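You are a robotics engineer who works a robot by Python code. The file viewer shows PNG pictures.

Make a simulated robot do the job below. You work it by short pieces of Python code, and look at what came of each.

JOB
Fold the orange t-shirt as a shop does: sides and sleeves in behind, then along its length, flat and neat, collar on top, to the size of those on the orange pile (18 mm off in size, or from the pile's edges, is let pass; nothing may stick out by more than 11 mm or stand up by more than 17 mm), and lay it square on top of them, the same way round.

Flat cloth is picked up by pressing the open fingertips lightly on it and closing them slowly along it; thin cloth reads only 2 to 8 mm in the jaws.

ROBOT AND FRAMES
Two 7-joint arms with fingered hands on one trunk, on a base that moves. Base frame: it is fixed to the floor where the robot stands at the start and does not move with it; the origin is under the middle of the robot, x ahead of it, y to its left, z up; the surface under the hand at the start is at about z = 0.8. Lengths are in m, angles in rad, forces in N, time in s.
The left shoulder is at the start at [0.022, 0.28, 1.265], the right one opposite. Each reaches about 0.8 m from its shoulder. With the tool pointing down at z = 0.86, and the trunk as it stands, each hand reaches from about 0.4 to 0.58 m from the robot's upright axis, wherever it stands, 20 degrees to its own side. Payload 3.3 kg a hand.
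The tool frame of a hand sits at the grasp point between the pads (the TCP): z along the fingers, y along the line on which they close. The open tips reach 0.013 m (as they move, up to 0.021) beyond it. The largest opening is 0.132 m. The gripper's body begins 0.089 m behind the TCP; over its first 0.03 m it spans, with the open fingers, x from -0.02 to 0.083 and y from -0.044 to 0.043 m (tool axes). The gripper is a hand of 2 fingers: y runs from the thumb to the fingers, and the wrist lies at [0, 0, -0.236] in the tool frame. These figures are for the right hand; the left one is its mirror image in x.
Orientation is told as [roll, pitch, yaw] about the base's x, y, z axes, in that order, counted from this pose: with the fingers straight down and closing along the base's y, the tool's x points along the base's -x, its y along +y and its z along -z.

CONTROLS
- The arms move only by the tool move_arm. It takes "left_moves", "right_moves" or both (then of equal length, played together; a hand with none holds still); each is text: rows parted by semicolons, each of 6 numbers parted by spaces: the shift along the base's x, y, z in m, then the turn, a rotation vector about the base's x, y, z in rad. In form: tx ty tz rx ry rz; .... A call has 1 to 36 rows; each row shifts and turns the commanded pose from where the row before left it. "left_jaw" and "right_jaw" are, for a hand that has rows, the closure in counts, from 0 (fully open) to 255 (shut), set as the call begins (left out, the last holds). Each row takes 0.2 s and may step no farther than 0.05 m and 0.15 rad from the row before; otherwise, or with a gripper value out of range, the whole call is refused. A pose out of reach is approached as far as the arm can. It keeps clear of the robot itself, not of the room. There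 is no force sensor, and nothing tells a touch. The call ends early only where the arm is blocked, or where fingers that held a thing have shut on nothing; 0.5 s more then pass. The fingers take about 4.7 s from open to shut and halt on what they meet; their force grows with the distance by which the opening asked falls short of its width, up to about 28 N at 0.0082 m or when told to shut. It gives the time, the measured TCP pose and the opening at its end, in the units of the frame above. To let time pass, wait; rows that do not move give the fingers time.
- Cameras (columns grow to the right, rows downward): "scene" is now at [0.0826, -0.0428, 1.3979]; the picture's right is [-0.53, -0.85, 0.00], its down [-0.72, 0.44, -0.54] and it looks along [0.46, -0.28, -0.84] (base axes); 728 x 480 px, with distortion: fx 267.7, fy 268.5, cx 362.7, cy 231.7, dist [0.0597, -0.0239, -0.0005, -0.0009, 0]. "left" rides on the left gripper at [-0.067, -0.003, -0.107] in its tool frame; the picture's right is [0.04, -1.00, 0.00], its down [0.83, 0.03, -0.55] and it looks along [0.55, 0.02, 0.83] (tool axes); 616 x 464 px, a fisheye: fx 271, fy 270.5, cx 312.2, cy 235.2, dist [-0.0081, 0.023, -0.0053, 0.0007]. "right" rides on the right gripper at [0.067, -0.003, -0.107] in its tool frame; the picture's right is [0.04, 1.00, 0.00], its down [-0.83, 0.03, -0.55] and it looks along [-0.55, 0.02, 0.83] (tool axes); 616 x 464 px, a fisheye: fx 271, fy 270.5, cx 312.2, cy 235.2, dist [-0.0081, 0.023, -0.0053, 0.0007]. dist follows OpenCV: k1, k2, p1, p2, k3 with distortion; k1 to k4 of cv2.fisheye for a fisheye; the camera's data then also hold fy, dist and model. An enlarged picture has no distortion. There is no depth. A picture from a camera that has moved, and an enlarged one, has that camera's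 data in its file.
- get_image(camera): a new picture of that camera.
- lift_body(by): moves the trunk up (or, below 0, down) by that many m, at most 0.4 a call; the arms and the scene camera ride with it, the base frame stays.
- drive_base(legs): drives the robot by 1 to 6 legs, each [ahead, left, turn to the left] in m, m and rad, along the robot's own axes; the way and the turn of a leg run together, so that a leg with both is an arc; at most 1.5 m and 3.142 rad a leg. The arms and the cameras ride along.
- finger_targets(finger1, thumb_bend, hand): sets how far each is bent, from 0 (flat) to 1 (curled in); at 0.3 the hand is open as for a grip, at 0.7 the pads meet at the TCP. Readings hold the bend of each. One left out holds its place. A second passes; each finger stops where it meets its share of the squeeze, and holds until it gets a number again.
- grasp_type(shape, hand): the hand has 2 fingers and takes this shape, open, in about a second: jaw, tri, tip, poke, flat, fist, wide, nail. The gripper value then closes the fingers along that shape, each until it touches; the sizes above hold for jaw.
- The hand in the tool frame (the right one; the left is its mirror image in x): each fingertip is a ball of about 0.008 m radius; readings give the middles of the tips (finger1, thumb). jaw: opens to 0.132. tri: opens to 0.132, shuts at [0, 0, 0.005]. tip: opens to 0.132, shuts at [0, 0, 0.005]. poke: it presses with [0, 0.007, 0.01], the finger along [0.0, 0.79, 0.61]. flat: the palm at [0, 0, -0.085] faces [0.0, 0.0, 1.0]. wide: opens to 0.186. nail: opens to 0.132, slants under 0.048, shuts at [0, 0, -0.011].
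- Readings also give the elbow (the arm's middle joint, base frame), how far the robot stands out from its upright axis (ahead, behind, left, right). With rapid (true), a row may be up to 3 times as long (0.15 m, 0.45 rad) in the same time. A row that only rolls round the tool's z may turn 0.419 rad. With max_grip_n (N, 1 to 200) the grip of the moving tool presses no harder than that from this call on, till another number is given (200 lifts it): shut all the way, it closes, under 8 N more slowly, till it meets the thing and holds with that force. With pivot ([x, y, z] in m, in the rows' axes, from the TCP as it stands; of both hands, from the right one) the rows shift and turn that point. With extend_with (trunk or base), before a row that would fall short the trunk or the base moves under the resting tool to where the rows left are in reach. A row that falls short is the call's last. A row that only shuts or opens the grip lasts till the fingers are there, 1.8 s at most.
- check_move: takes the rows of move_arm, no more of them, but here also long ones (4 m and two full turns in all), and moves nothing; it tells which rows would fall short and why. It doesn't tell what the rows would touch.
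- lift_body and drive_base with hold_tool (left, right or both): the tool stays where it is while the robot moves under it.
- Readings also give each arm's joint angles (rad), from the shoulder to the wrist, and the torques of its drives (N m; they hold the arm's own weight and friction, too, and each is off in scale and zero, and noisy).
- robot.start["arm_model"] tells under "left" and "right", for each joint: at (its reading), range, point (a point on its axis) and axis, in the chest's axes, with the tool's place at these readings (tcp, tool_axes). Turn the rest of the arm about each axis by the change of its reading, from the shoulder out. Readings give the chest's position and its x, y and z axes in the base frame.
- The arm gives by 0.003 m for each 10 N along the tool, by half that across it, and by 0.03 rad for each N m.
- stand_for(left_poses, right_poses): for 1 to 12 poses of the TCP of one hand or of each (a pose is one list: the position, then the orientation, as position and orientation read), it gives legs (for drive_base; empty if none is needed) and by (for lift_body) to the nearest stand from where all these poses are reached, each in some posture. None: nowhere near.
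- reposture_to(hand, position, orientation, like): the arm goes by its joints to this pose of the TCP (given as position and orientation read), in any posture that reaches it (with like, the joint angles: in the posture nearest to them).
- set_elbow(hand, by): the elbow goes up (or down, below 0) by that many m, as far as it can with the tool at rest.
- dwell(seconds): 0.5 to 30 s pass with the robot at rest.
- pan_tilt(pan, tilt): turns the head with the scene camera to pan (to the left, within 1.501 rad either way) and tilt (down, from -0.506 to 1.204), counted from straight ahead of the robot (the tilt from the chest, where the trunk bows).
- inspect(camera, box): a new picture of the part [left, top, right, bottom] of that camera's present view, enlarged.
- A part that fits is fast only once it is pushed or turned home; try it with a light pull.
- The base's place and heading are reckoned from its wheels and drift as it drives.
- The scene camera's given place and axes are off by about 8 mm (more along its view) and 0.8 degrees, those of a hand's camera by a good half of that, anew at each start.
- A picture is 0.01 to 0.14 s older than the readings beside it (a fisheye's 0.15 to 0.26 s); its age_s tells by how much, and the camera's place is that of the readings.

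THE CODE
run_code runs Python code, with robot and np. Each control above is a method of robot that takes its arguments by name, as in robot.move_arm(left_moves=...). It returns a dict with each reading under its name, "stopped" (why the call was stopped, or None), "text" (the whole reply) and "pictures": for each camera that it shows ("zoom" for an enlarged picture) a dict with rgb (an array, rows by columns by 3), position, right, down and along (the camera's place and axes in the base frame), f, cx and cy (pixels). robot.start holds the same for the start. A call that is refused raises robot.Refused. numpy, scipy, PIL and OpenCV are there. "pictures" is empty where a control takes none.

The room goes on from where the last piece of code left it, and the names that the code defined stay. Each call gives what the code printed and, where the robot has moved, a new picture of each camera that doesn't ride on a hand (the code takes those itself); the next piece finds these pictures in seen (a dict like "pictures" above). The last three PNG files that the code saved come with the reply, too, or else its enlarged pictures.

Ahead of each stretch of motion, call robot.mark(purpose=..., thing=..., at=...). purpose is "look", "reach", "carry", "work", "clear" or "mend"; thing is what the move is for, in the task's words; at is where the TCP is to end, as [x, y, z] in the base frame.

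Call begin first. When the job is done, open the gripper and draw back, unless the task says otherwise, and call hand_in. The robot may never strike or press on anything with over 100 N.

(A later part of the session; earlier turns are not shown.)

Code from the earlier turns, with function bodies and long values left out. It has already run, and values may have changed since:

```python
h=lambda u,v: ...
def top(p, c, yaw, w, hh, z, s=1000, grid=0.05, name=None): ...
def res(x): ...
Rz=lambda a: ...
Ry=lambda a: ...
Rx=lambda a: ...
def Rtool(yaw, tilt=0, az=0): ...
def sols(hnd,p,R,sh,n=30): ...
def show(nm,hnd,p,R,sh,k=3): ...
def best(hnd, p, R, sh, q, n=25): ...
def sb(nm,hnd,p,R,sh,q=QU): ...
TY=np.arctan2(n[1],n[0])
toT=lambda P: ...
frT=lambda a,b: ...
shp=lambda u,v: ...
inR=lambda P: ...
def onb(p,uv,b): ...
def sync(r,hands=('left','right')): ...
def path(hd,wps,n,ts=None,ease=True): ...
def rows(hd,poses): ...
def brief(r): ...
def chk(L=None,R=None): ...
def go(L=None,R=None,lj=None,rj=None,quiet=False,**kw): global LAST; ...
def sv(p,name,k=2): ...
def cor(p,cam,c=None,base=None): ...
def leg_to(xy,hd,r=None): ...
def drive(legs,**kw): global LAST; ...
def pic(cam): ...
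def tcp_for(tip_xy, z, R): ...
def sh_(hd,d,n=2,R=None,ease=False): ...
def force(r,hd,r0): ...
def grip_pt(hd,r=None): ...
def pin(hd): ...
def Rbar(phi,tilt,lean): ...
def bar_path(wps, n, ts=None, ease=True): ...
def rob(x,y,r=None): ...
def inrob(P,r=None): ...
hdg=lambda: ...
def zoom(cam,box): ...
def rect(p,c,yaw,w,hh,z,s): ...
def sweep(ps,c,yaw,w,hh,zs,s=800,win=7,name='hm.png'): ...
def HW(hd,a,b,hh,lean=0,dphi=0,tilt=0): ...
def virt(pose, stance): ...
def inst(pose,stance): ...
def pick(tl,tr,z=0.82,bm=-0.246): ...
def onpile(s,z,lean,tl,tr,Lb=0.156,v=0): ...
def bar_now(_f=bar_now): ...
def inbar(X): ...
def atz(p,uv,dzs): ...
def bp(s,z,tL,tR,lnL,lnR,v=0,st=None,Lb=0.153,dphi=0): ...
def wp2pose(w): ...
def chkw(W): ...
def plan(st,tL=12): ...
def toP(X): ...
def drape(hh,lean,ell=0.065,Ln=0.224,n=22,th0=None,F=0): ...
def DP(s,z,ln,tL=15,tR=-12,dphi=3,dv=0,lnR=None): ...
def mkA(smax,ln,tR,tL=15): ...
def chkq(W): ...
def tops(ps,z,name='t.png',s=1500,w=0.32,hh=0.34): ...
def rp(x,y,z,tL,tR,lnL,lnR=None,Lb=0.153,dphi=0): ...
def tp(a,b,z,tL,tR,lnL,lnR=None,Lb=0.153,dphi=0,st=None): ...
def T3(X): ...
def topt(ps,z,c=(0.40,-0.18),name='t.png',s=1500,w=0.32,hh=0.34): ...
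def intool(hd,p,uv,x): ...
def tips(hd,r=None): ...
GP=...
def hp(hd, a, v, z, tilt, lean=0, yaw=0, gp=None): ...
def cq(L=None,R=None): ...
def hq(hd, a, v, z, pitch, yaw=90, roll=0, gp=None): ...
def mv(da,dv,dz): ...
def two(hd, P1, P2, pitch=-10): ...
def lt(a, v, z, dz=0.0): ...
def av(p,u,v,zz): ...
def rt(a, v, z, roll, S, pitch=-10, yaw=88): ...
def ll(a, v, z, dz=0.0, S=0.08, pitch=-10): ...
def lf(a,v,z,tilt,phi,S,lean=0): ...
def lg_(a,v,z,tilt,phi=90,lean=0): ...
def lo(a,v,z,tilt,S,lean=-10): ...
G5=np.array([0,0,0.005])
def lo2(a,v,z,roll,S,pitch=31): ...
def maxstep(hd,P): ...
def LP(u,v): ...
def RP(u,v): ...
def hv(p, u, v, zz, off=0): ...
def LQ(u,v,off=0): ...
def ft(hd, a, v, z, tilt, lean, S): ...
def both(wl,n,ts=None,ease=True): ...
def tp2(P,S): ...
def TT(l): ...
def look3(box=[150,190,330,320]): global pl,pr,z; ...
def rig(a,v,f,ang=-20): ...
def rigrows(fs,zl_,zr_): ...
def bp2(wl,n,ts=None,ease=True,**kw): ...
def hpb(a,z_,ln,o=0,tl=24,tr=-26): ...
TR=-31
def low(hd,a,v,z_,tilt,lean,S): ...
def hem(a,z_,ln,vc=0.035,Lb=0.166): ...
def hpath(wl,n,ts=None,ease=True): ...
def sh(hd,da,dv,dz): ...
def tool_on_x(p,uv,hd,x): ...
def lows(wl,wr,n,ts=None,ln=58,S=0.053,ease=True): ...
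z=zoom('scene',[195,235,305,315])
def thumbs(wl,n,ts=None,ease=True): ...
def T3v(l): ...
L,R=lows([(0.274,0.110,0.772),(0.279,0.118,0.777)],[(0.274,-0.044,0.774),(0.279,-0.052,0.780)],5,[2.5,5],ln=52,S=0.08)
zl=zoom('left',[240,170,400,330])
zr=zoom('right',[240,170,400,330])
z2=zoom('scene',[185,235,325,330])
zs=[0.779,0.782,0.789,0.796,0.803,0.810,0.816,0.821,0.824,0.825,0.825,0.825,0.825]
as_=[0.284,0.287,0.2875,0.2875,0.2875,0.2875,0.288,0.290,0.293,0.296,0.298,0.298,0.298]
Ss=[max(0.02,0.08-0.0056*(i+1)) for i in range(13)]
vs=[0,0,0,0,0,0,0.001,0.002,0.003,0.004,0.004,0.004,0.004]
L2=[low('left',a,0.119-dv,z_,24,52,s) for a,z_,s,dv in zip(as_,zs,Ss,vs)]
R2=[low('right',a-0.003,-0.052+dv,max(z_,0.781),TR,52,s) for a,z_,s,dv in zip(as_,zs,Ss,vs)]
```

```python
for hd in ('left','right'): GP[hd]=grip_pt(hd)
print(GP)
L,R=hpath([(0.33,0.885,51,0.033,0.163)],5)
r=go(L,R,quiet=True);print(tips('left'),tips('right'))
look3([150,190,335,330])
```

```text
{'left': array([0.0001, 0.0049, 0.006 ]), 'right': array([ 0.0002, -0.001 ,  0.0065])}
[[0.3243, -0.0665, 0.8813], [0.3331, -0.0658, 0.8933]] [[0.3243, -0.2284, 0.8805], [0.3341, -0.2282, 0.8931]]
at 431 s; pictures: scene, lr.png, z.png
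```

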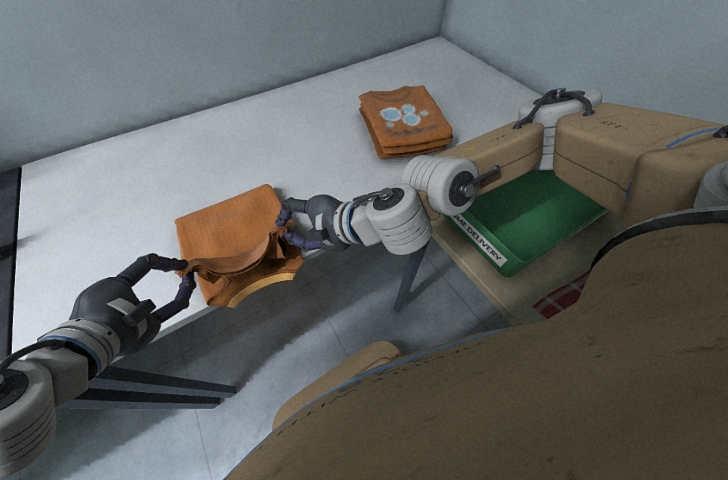

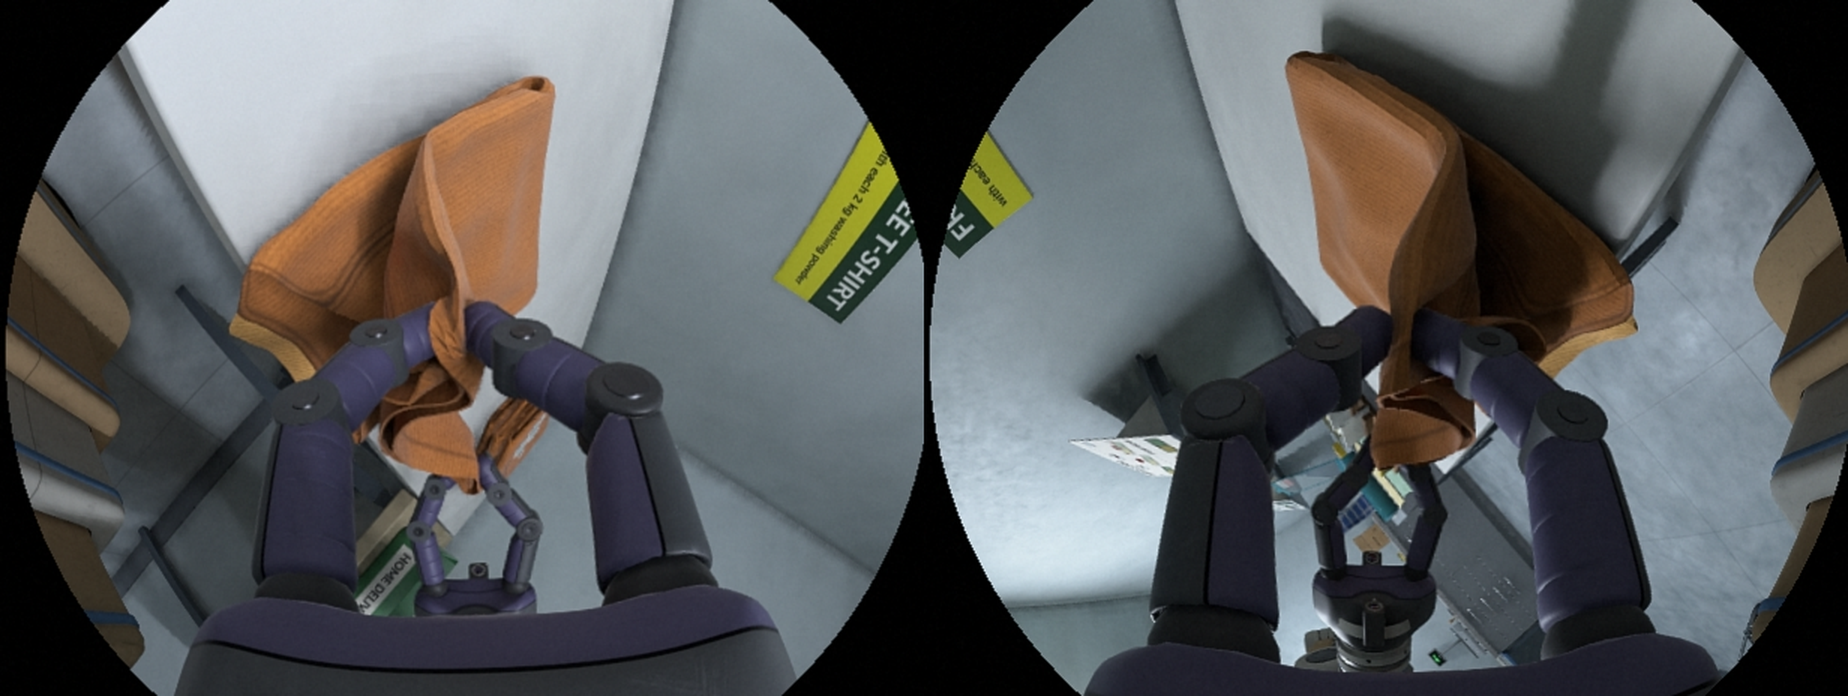

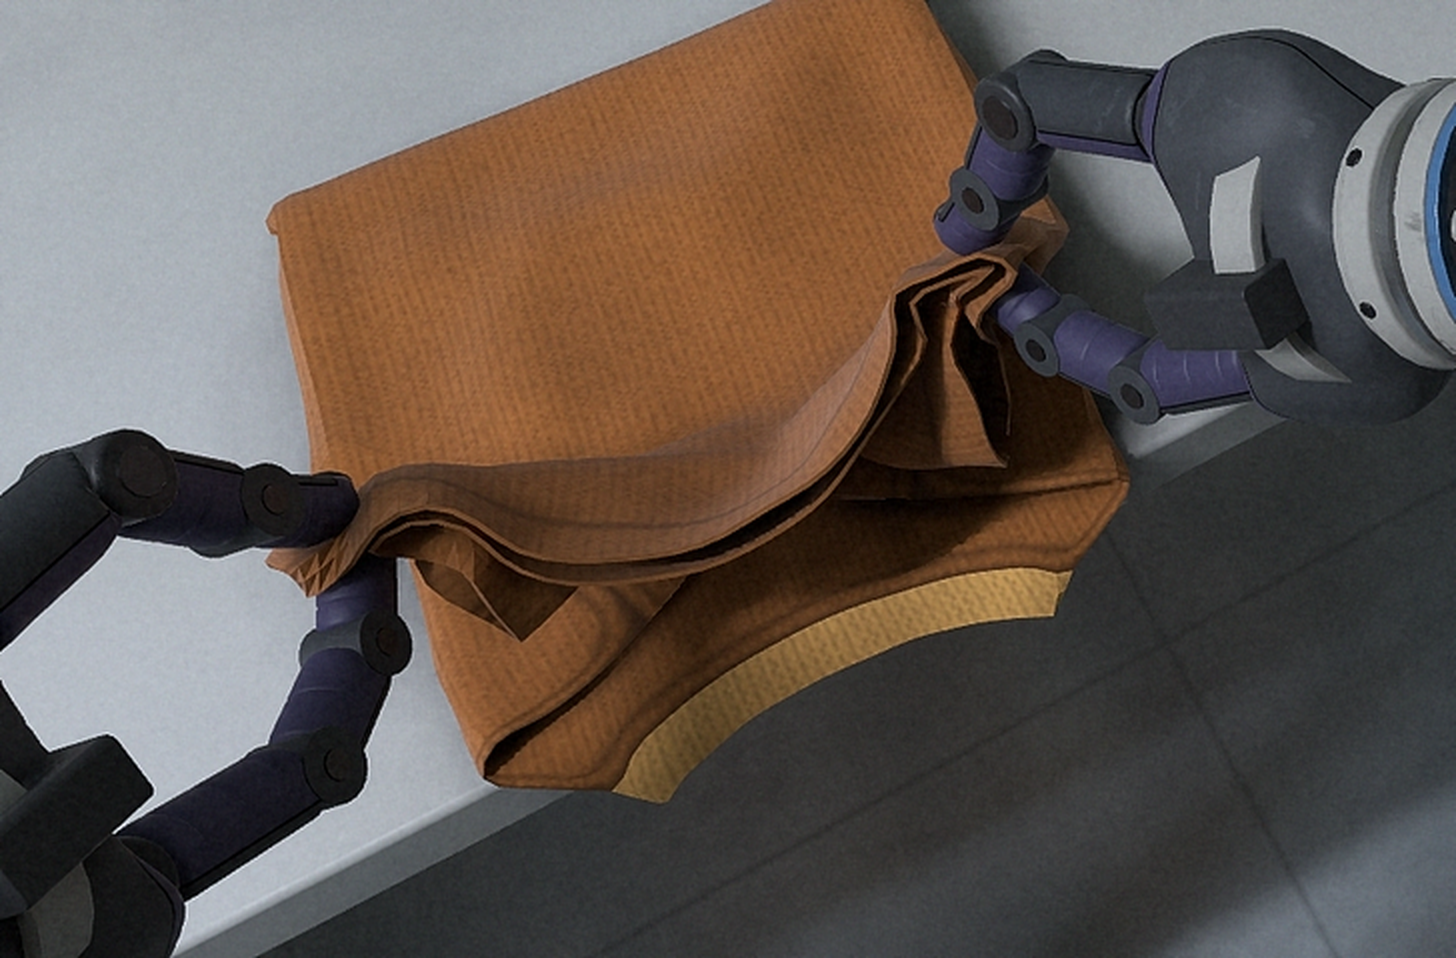

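```python
L,R=hpath([(0.362,0.945,47,0.032,0.166),(0.402,0.985,40,0.031,0.168)],7,[3.8,7])
print(cq(L,R))
robot.mark(purpose='mend',thing='orange t-shirt',at=[float(x) for x in hem(0.735,0.835,15)[1][0]])
r=go(L,R,quiet=True)
r=drive([[0.22,0,0]]);LAST=r
print(tips('left'),tips('right'),toT(np.array(r['base'][:2])) if 'base' in r else r.keys())
```

```text
every row is in reach
t 435.3 stopped None base [0.0719, -0.2173, -0.38] chest [0.0806, -0.2248, 1.1621]
  left [0.55, -0.2983, 0.9945] T [ 0.623  -0.0577] err [0. 0. 0.] 0.000 gap 0.0 
     q [1.855, 0.654, -1.637, 2.133, -1.004, -0.398, -0.318] tau [13.82, -0.63, 7.52, -0.81, 0.69, -0.44, 0.09] 
     tips [[-0.0003, 0.0134, 0.0058], [-0.0006, -0.0015, 0.0049]] [0.67, 0.7]
  right [0.4775, -0.4548, 0.9893] T [ 0.618  -0.2301] err [0. 0. 0.] 0.000 gap 0.0 
     q [1.656, 0.606, -1.449, 2.115, -1.021, -0.468, -0.38] tau [13.21, -0.31, 5.87, 0.5, 0.78, -0.48, 0.05] 
     tips [[0.0004, 0.007, 0.0066], [0.0, -0.009, 0.0064]] [0.7, 0.7]
base T [ 0.1516 -0.1715] 1.4094713390100082
[[0.6163, -0.0599, 0.9817], [0.6272, -0.0591, 0.9919]] [[0.6164, -0.227, 0.9803], [0.6284, -0.2267, 0.9909]] dict_keys(['stopped', 'text', 'clock', 'left_position', 'left_orientation', 'left_finger_gap', 'left_shape', 'left_bend', 'left_fingertips', 'left_joint angles', 'left_joint torques', 'left_elbow', 'right_position', 'right_orientation', 'right_finger_gap', 'right_shape', 'right_bend', 'right_fingertips', 'right_joint angles', 'right_joint torques', 'right_elbow', 'trunk travel left (down, up)', 'robot x, y, heading', 'stands out', 'chest position', 'chest axes', 'head pan, tilt', 'pictures'])
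at 435 s; pictures: scene
```

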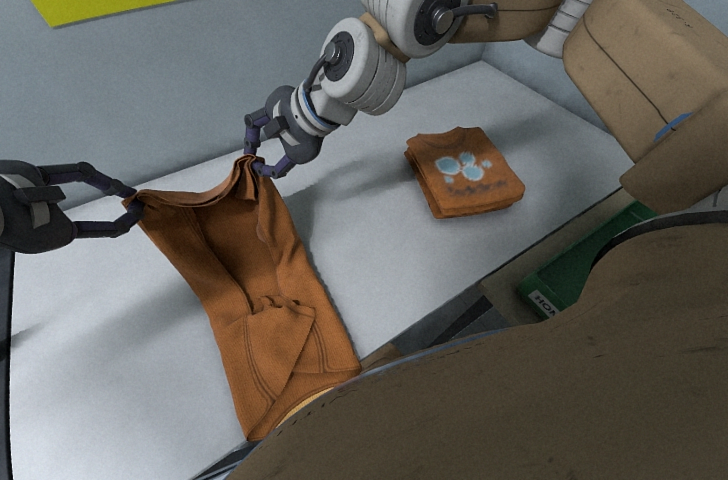

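```python
look3([110,140,380,450]);top(z,frT(0.50,-0.145),TY,0.32,0.52,0.810,s=2400,grid=0.05,name='t.png')
for ln in (20,10,0):
    L,R=hpath([(0.675,0.94,30,0.034,0.17),(0.712,0.88,(30+ln)/2,0.034,0.172),(0.728,0.835,ln,0.034,0.174)],12,[3.6,7.5,11])
    print(ln,cq(L,R))
```

```text
20 every row is in reach
10 every row is in reach
0 left hand would fall short: row 11, 12 (row 11: joint 3 at its end (1 is at the shoulder); short by 0.004 m and 0.017 rad; the last pose is in reach with the trunk moved
at 436 s; pictures: scene, lr.png, z.png, t.png
```

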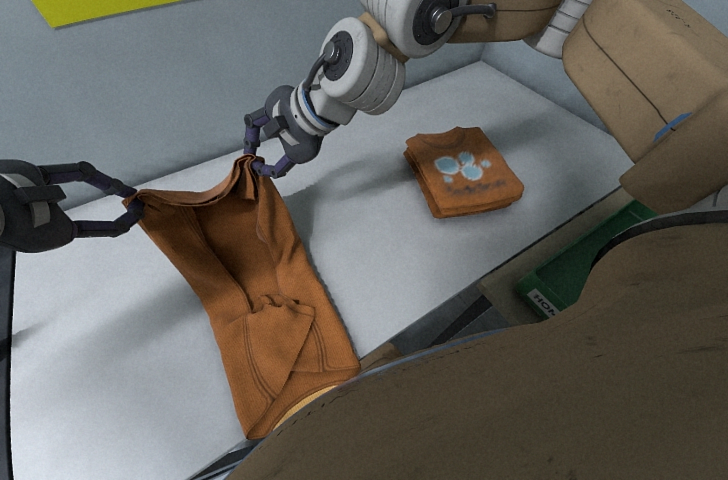

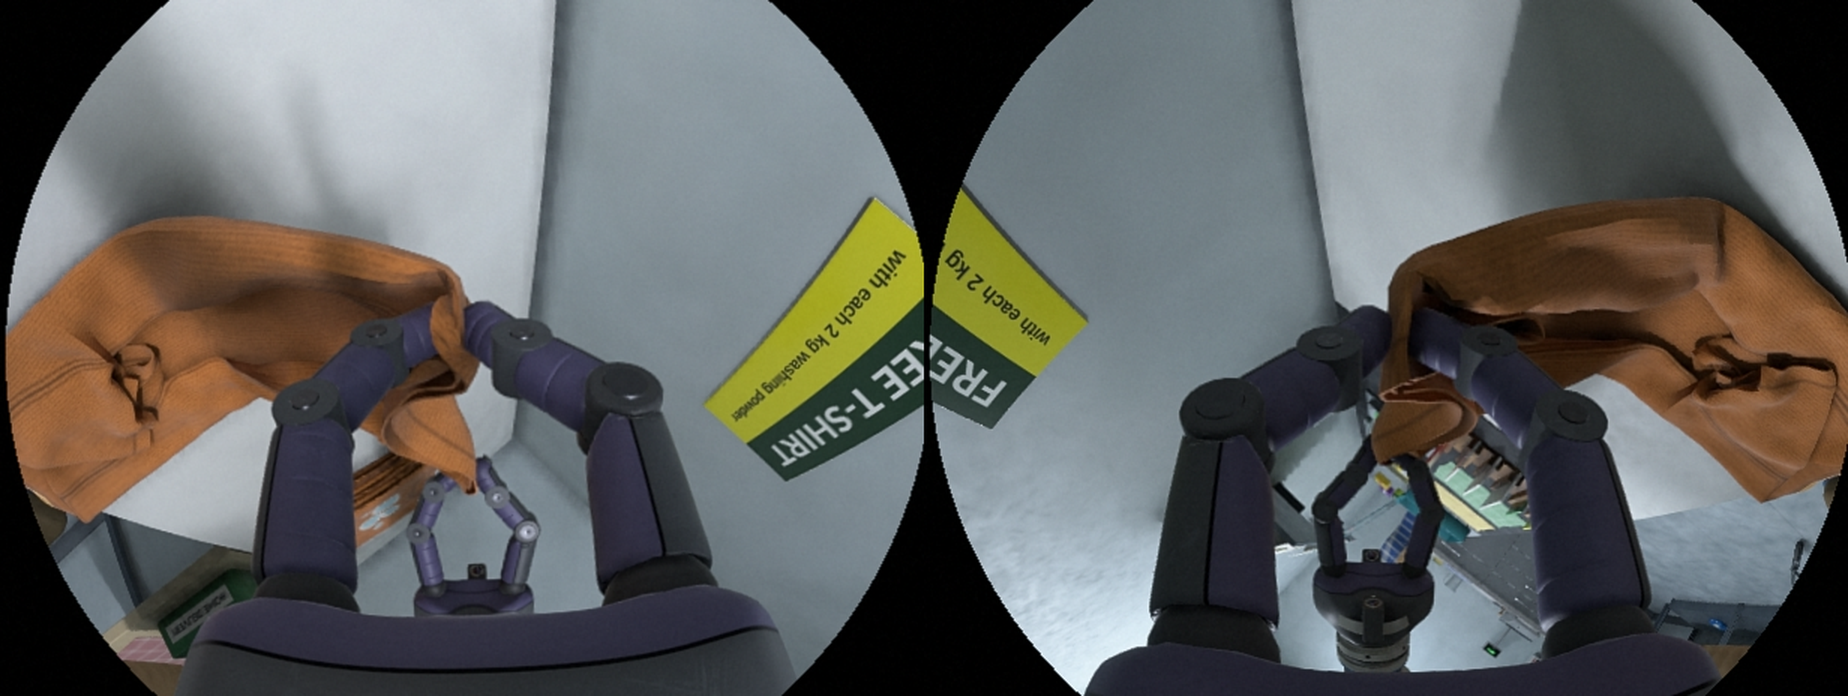

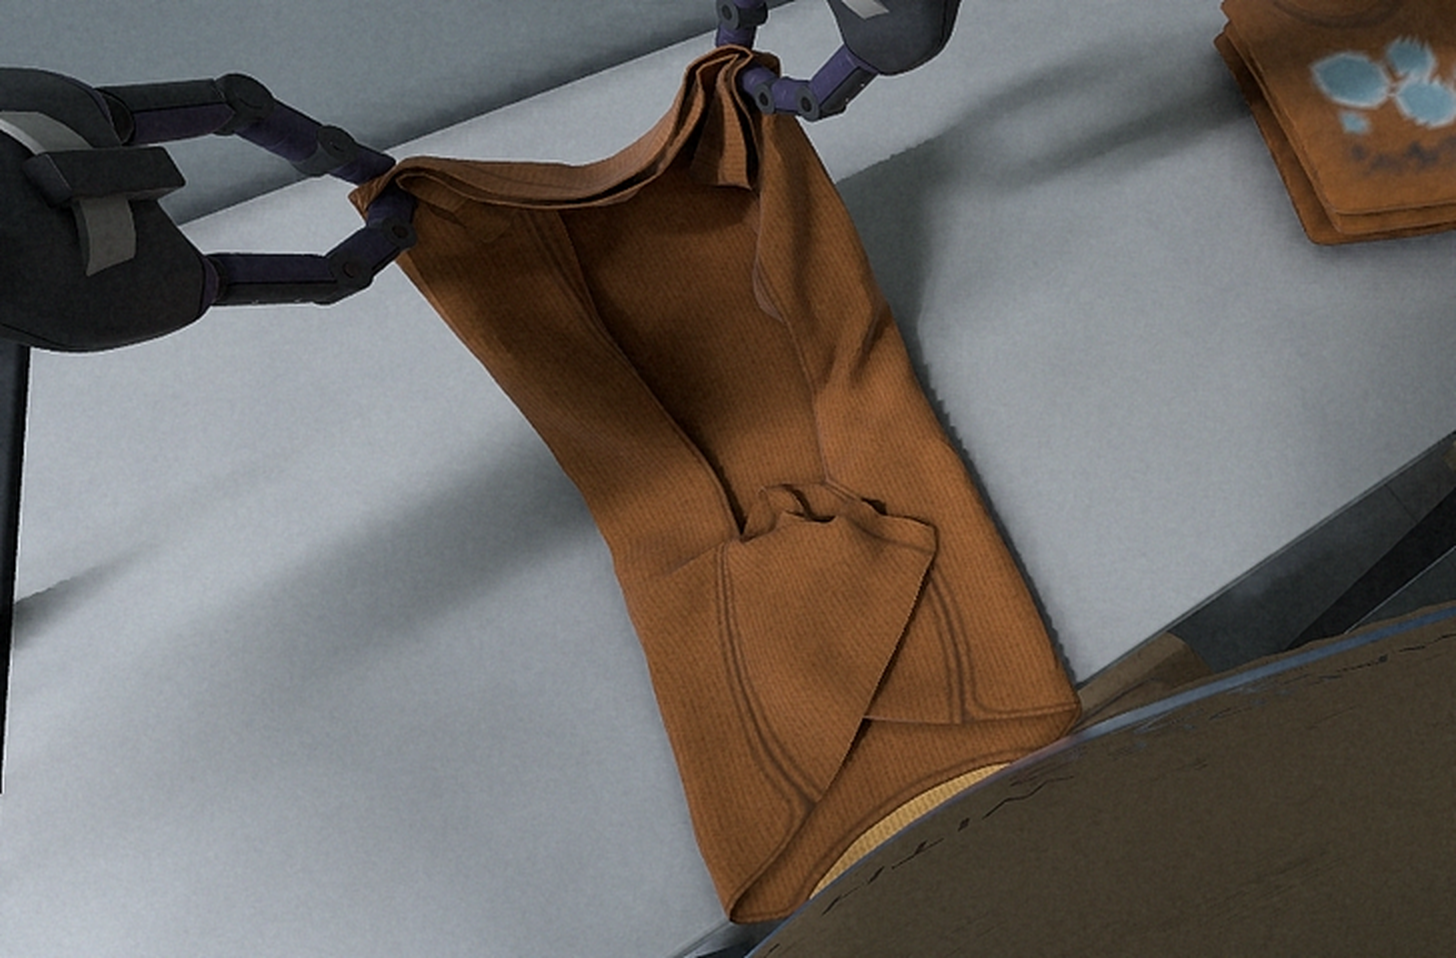

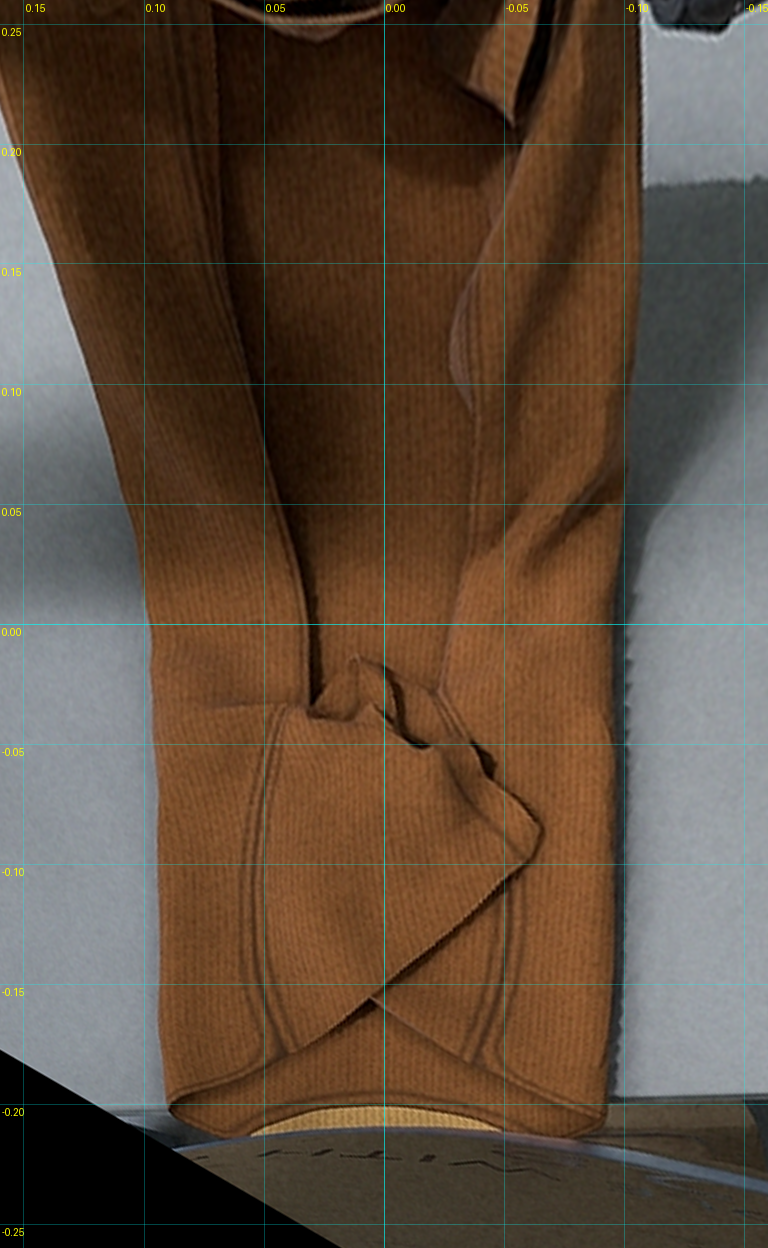

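```python
L,R=hpath([(0.675,0.94,30,0.034,0.17),(0.708,0.88,20,0.034,0.172),(0.724,0.832,10,0.034,0.174)],12,[3.6,7.5,11])
r=go(L,R,quiet=True);print(tips('left'),tips('right'))
look3([100,140,350,360]);z1=zoom('scene',[100,140,380,450]);top(z1,frT(0.53,-0.145),TY,0.32,0.54,0.810,s=2400,grid=0.05,name='t.png')
```

```text
[[0.7149, -0.0583, 0.8311], [0.7294, -0.0576, 0.8344]] [[0.714, -0.2327, 0.8319], [0.7289, -0.2329, 0.8363]]
at 440 s; pictures: scene, lr.png, z.png, t.png
```

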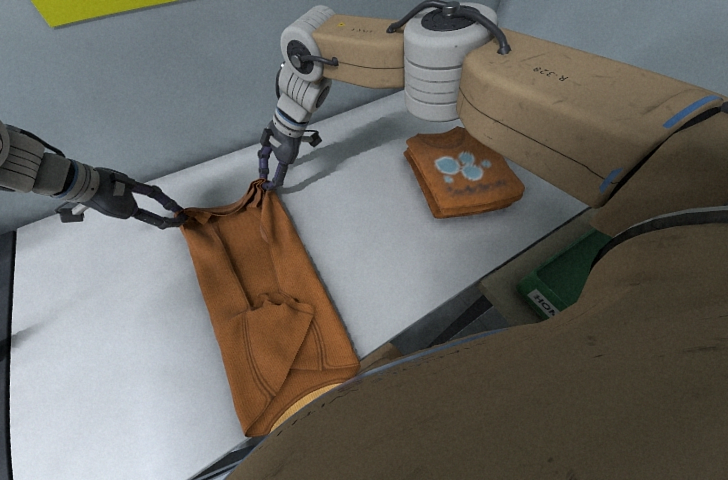

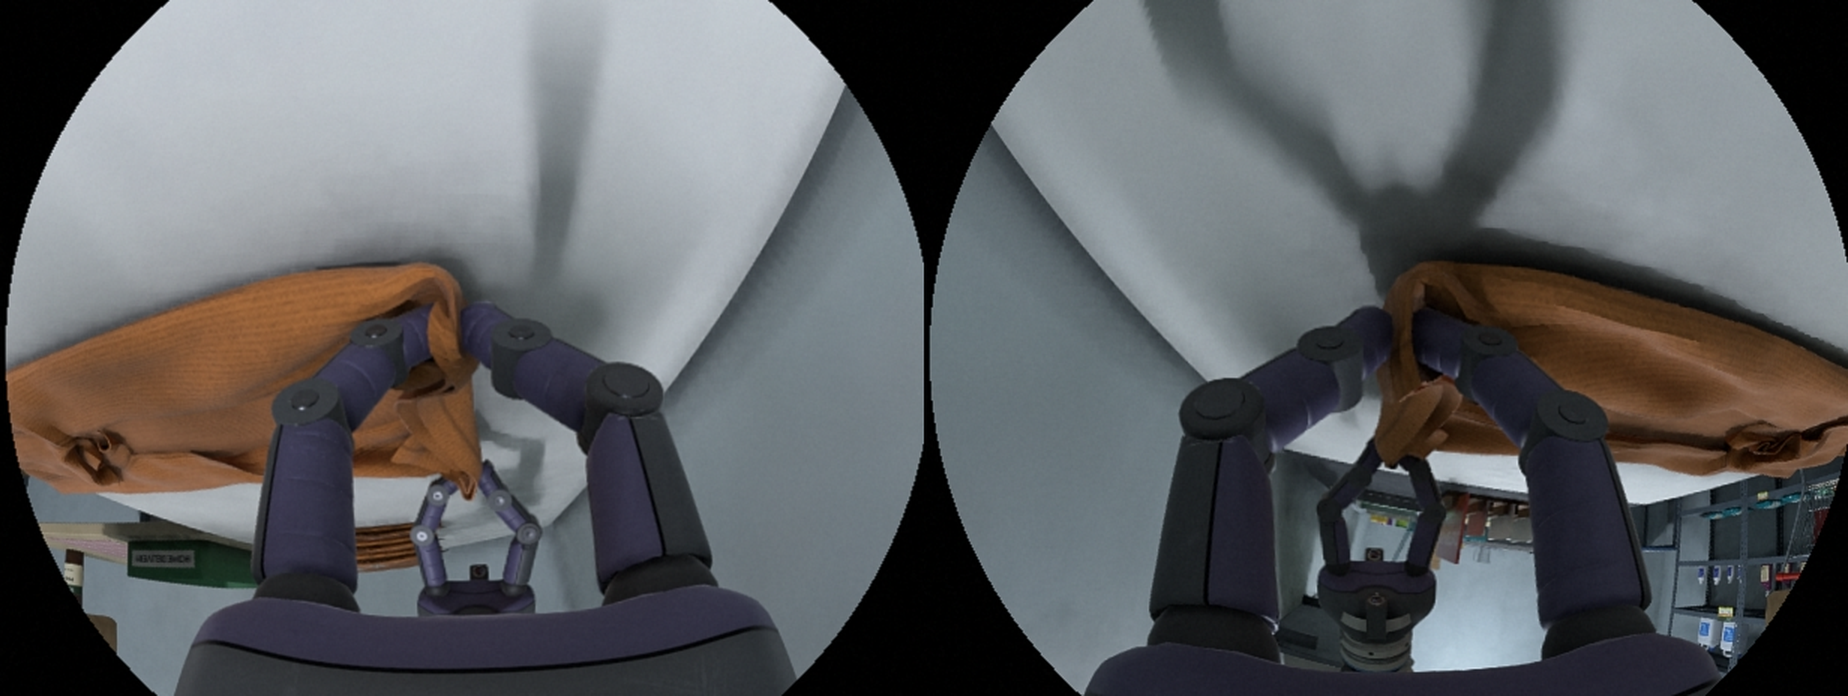

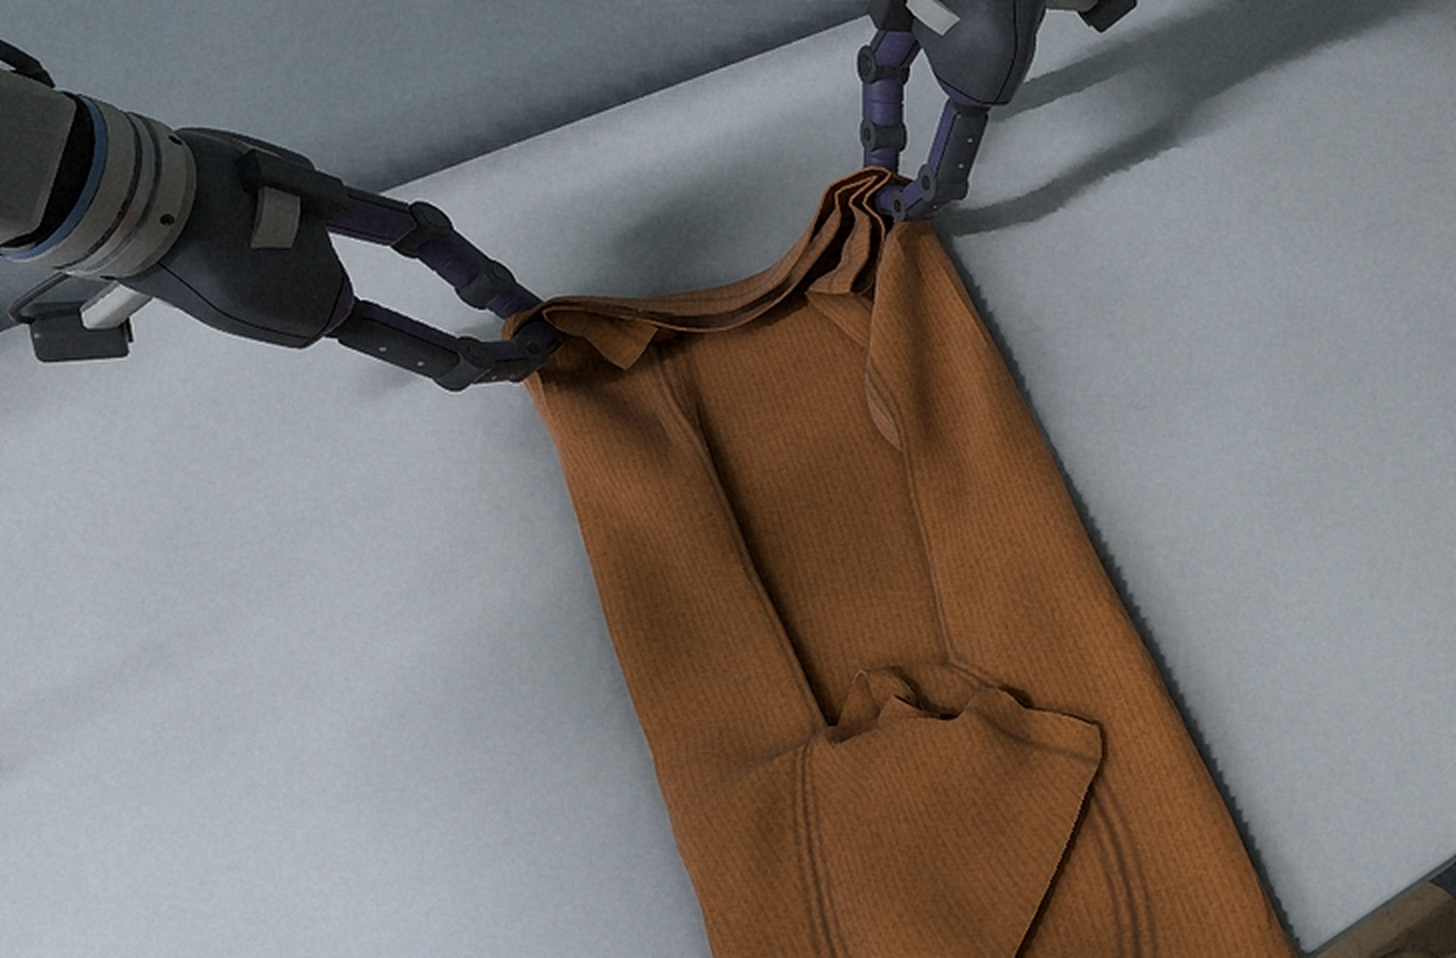

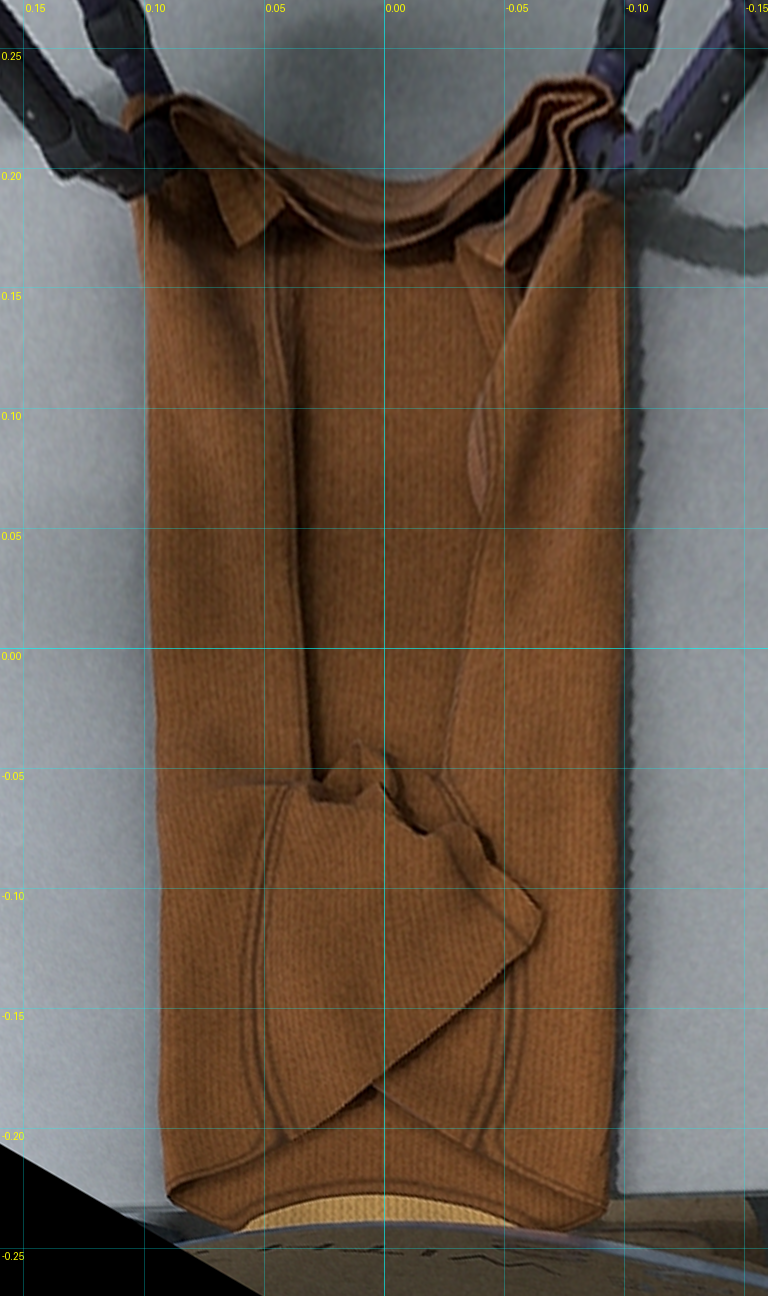

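```python
GP['left']=G5.copy();GP['right']=G5.copy()
def lowrows(wl):
    return [low('left',a,vl,z_,24,ln,S_) for a,vl,vr,z_,ln,S_ in wl],[low('right',a,vr,z_,TR,ln,S_) for a,vl,vr,z_,ln,S_ in wl]
L,R=lowrows([(0.716,0.120,-0.052,0.830,11,0.028),(0.720,0.119,-0.051,0.829,13,0.042),(0.728,0.117,-0.049,0.828,15,0.054),(0.738,0.115,-0.047,0.828,18,0.06),(0.748,0.114,-0.046,0.828,21,0.06),(0.756,0.113,-0.045,0.830,23,0.06),(0.759,0.113,-0.045,0.840,24,0.06),(0.755,0.113,-0.045,0.855,24,0.06)])
print(maxstep('left',L),cq(L,R))
robot.mark(purpose='clear',thing='orange t-shirt',at=[float(x) for x in R[-1][0]])
r=go(L,R,170,170,quiet=True);print(tips('left'),tips('right'))
look3([100,140,350,360]);z1=zoom('scene',[100,140,380,450]);top(z1,frT(0.53,-0.145),TY,0.32,0.54,0.812,s=2400,grid=0.05,name='t.png')
```

```text
[0.016 0.052] every row is in reach
[[0.7533, -0.0671, 0.8549], [0.8088, -0.0671, 0.8799]] [[0.7542, -0.2249, 0.8558], [0.8089, -0.2257, 0.8802]]
at 442 s; pictures: scene, lr.png, z.png, t.png
```

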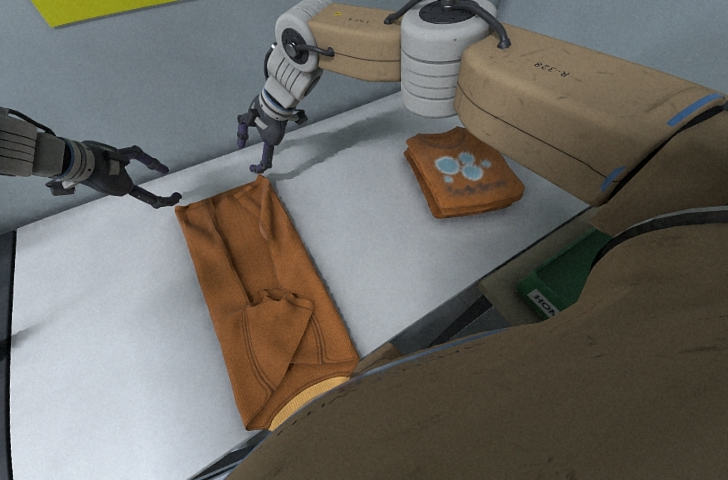

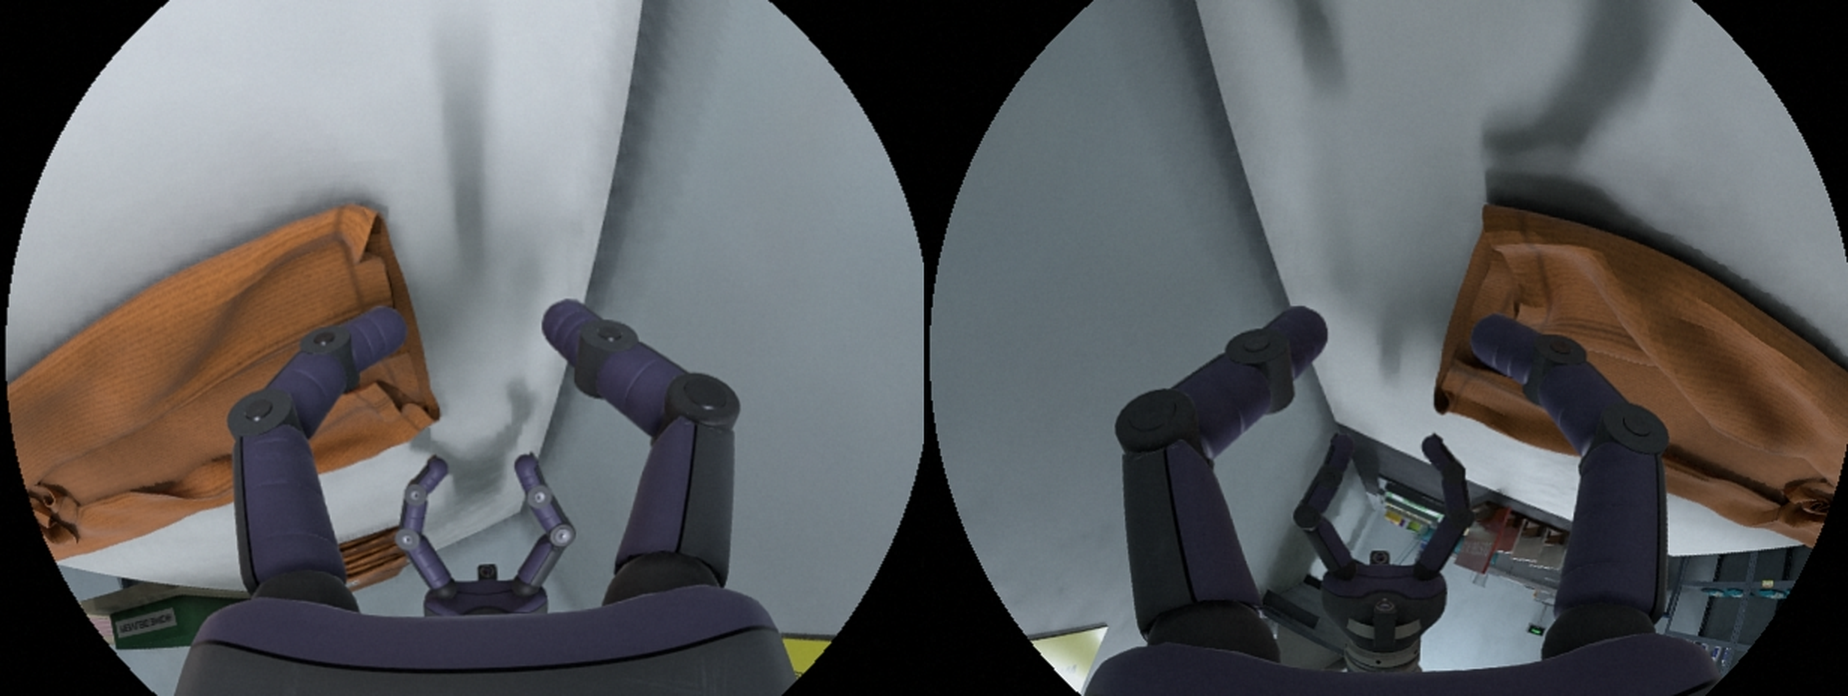

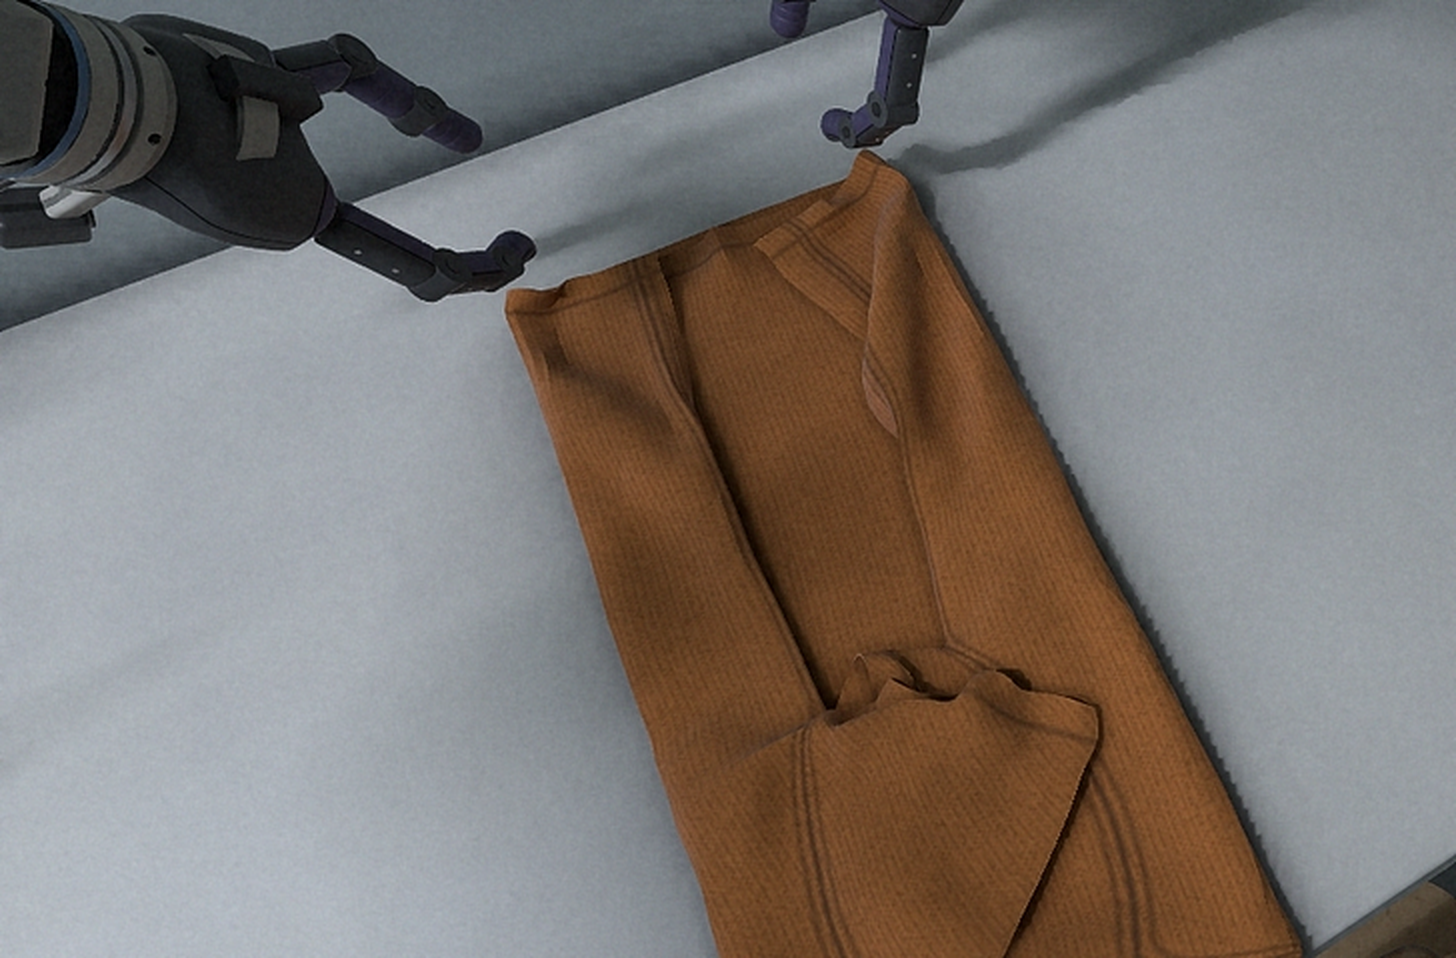

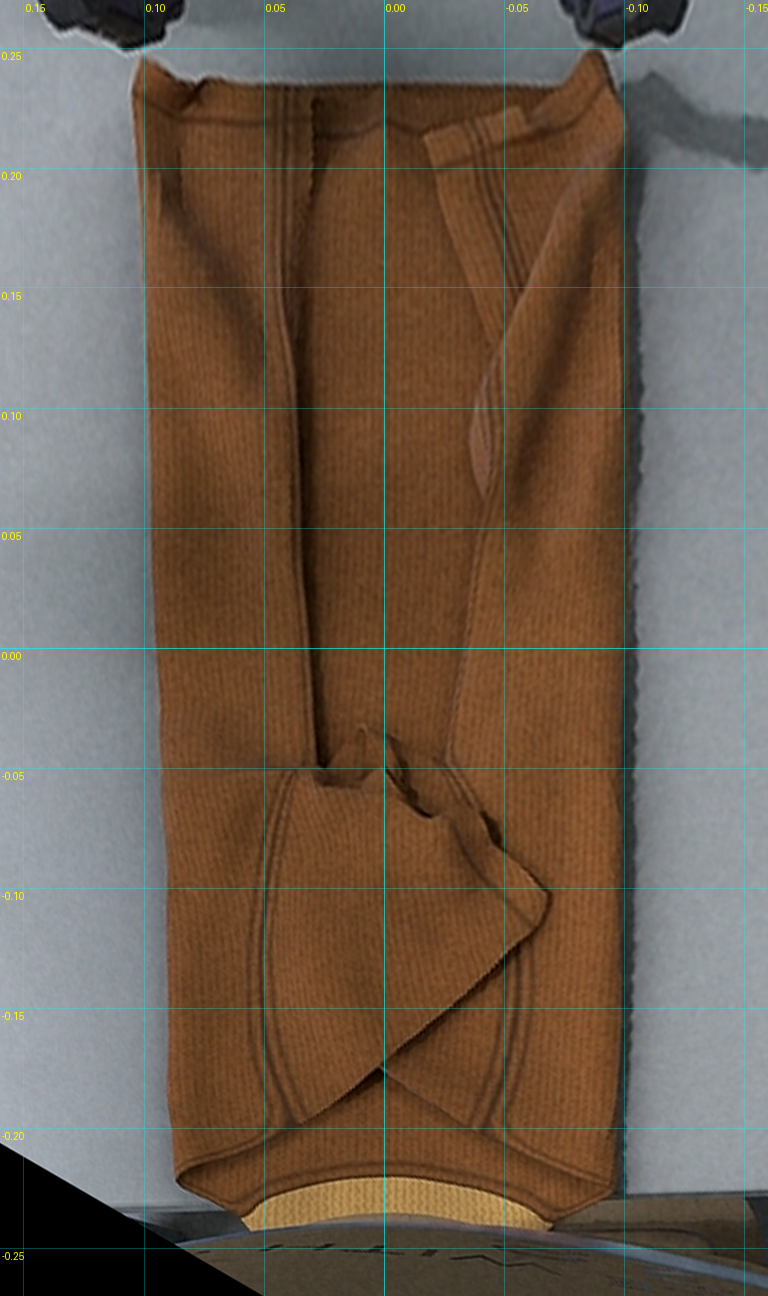

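```python
z1=zoom('scene',[100,140,380,450]);top(z1,frT(0.53,-0.145),TY,0.32,0.54,0.812,s=2400,grid=0.05,name='t.png')
sv(z1,'z.png',1)
p=pic('scene'); sv(p,'s.png',2)
tips('left');tips('right')
```

```text
at 442 s; pictures: t.png, z.png, s.png
```

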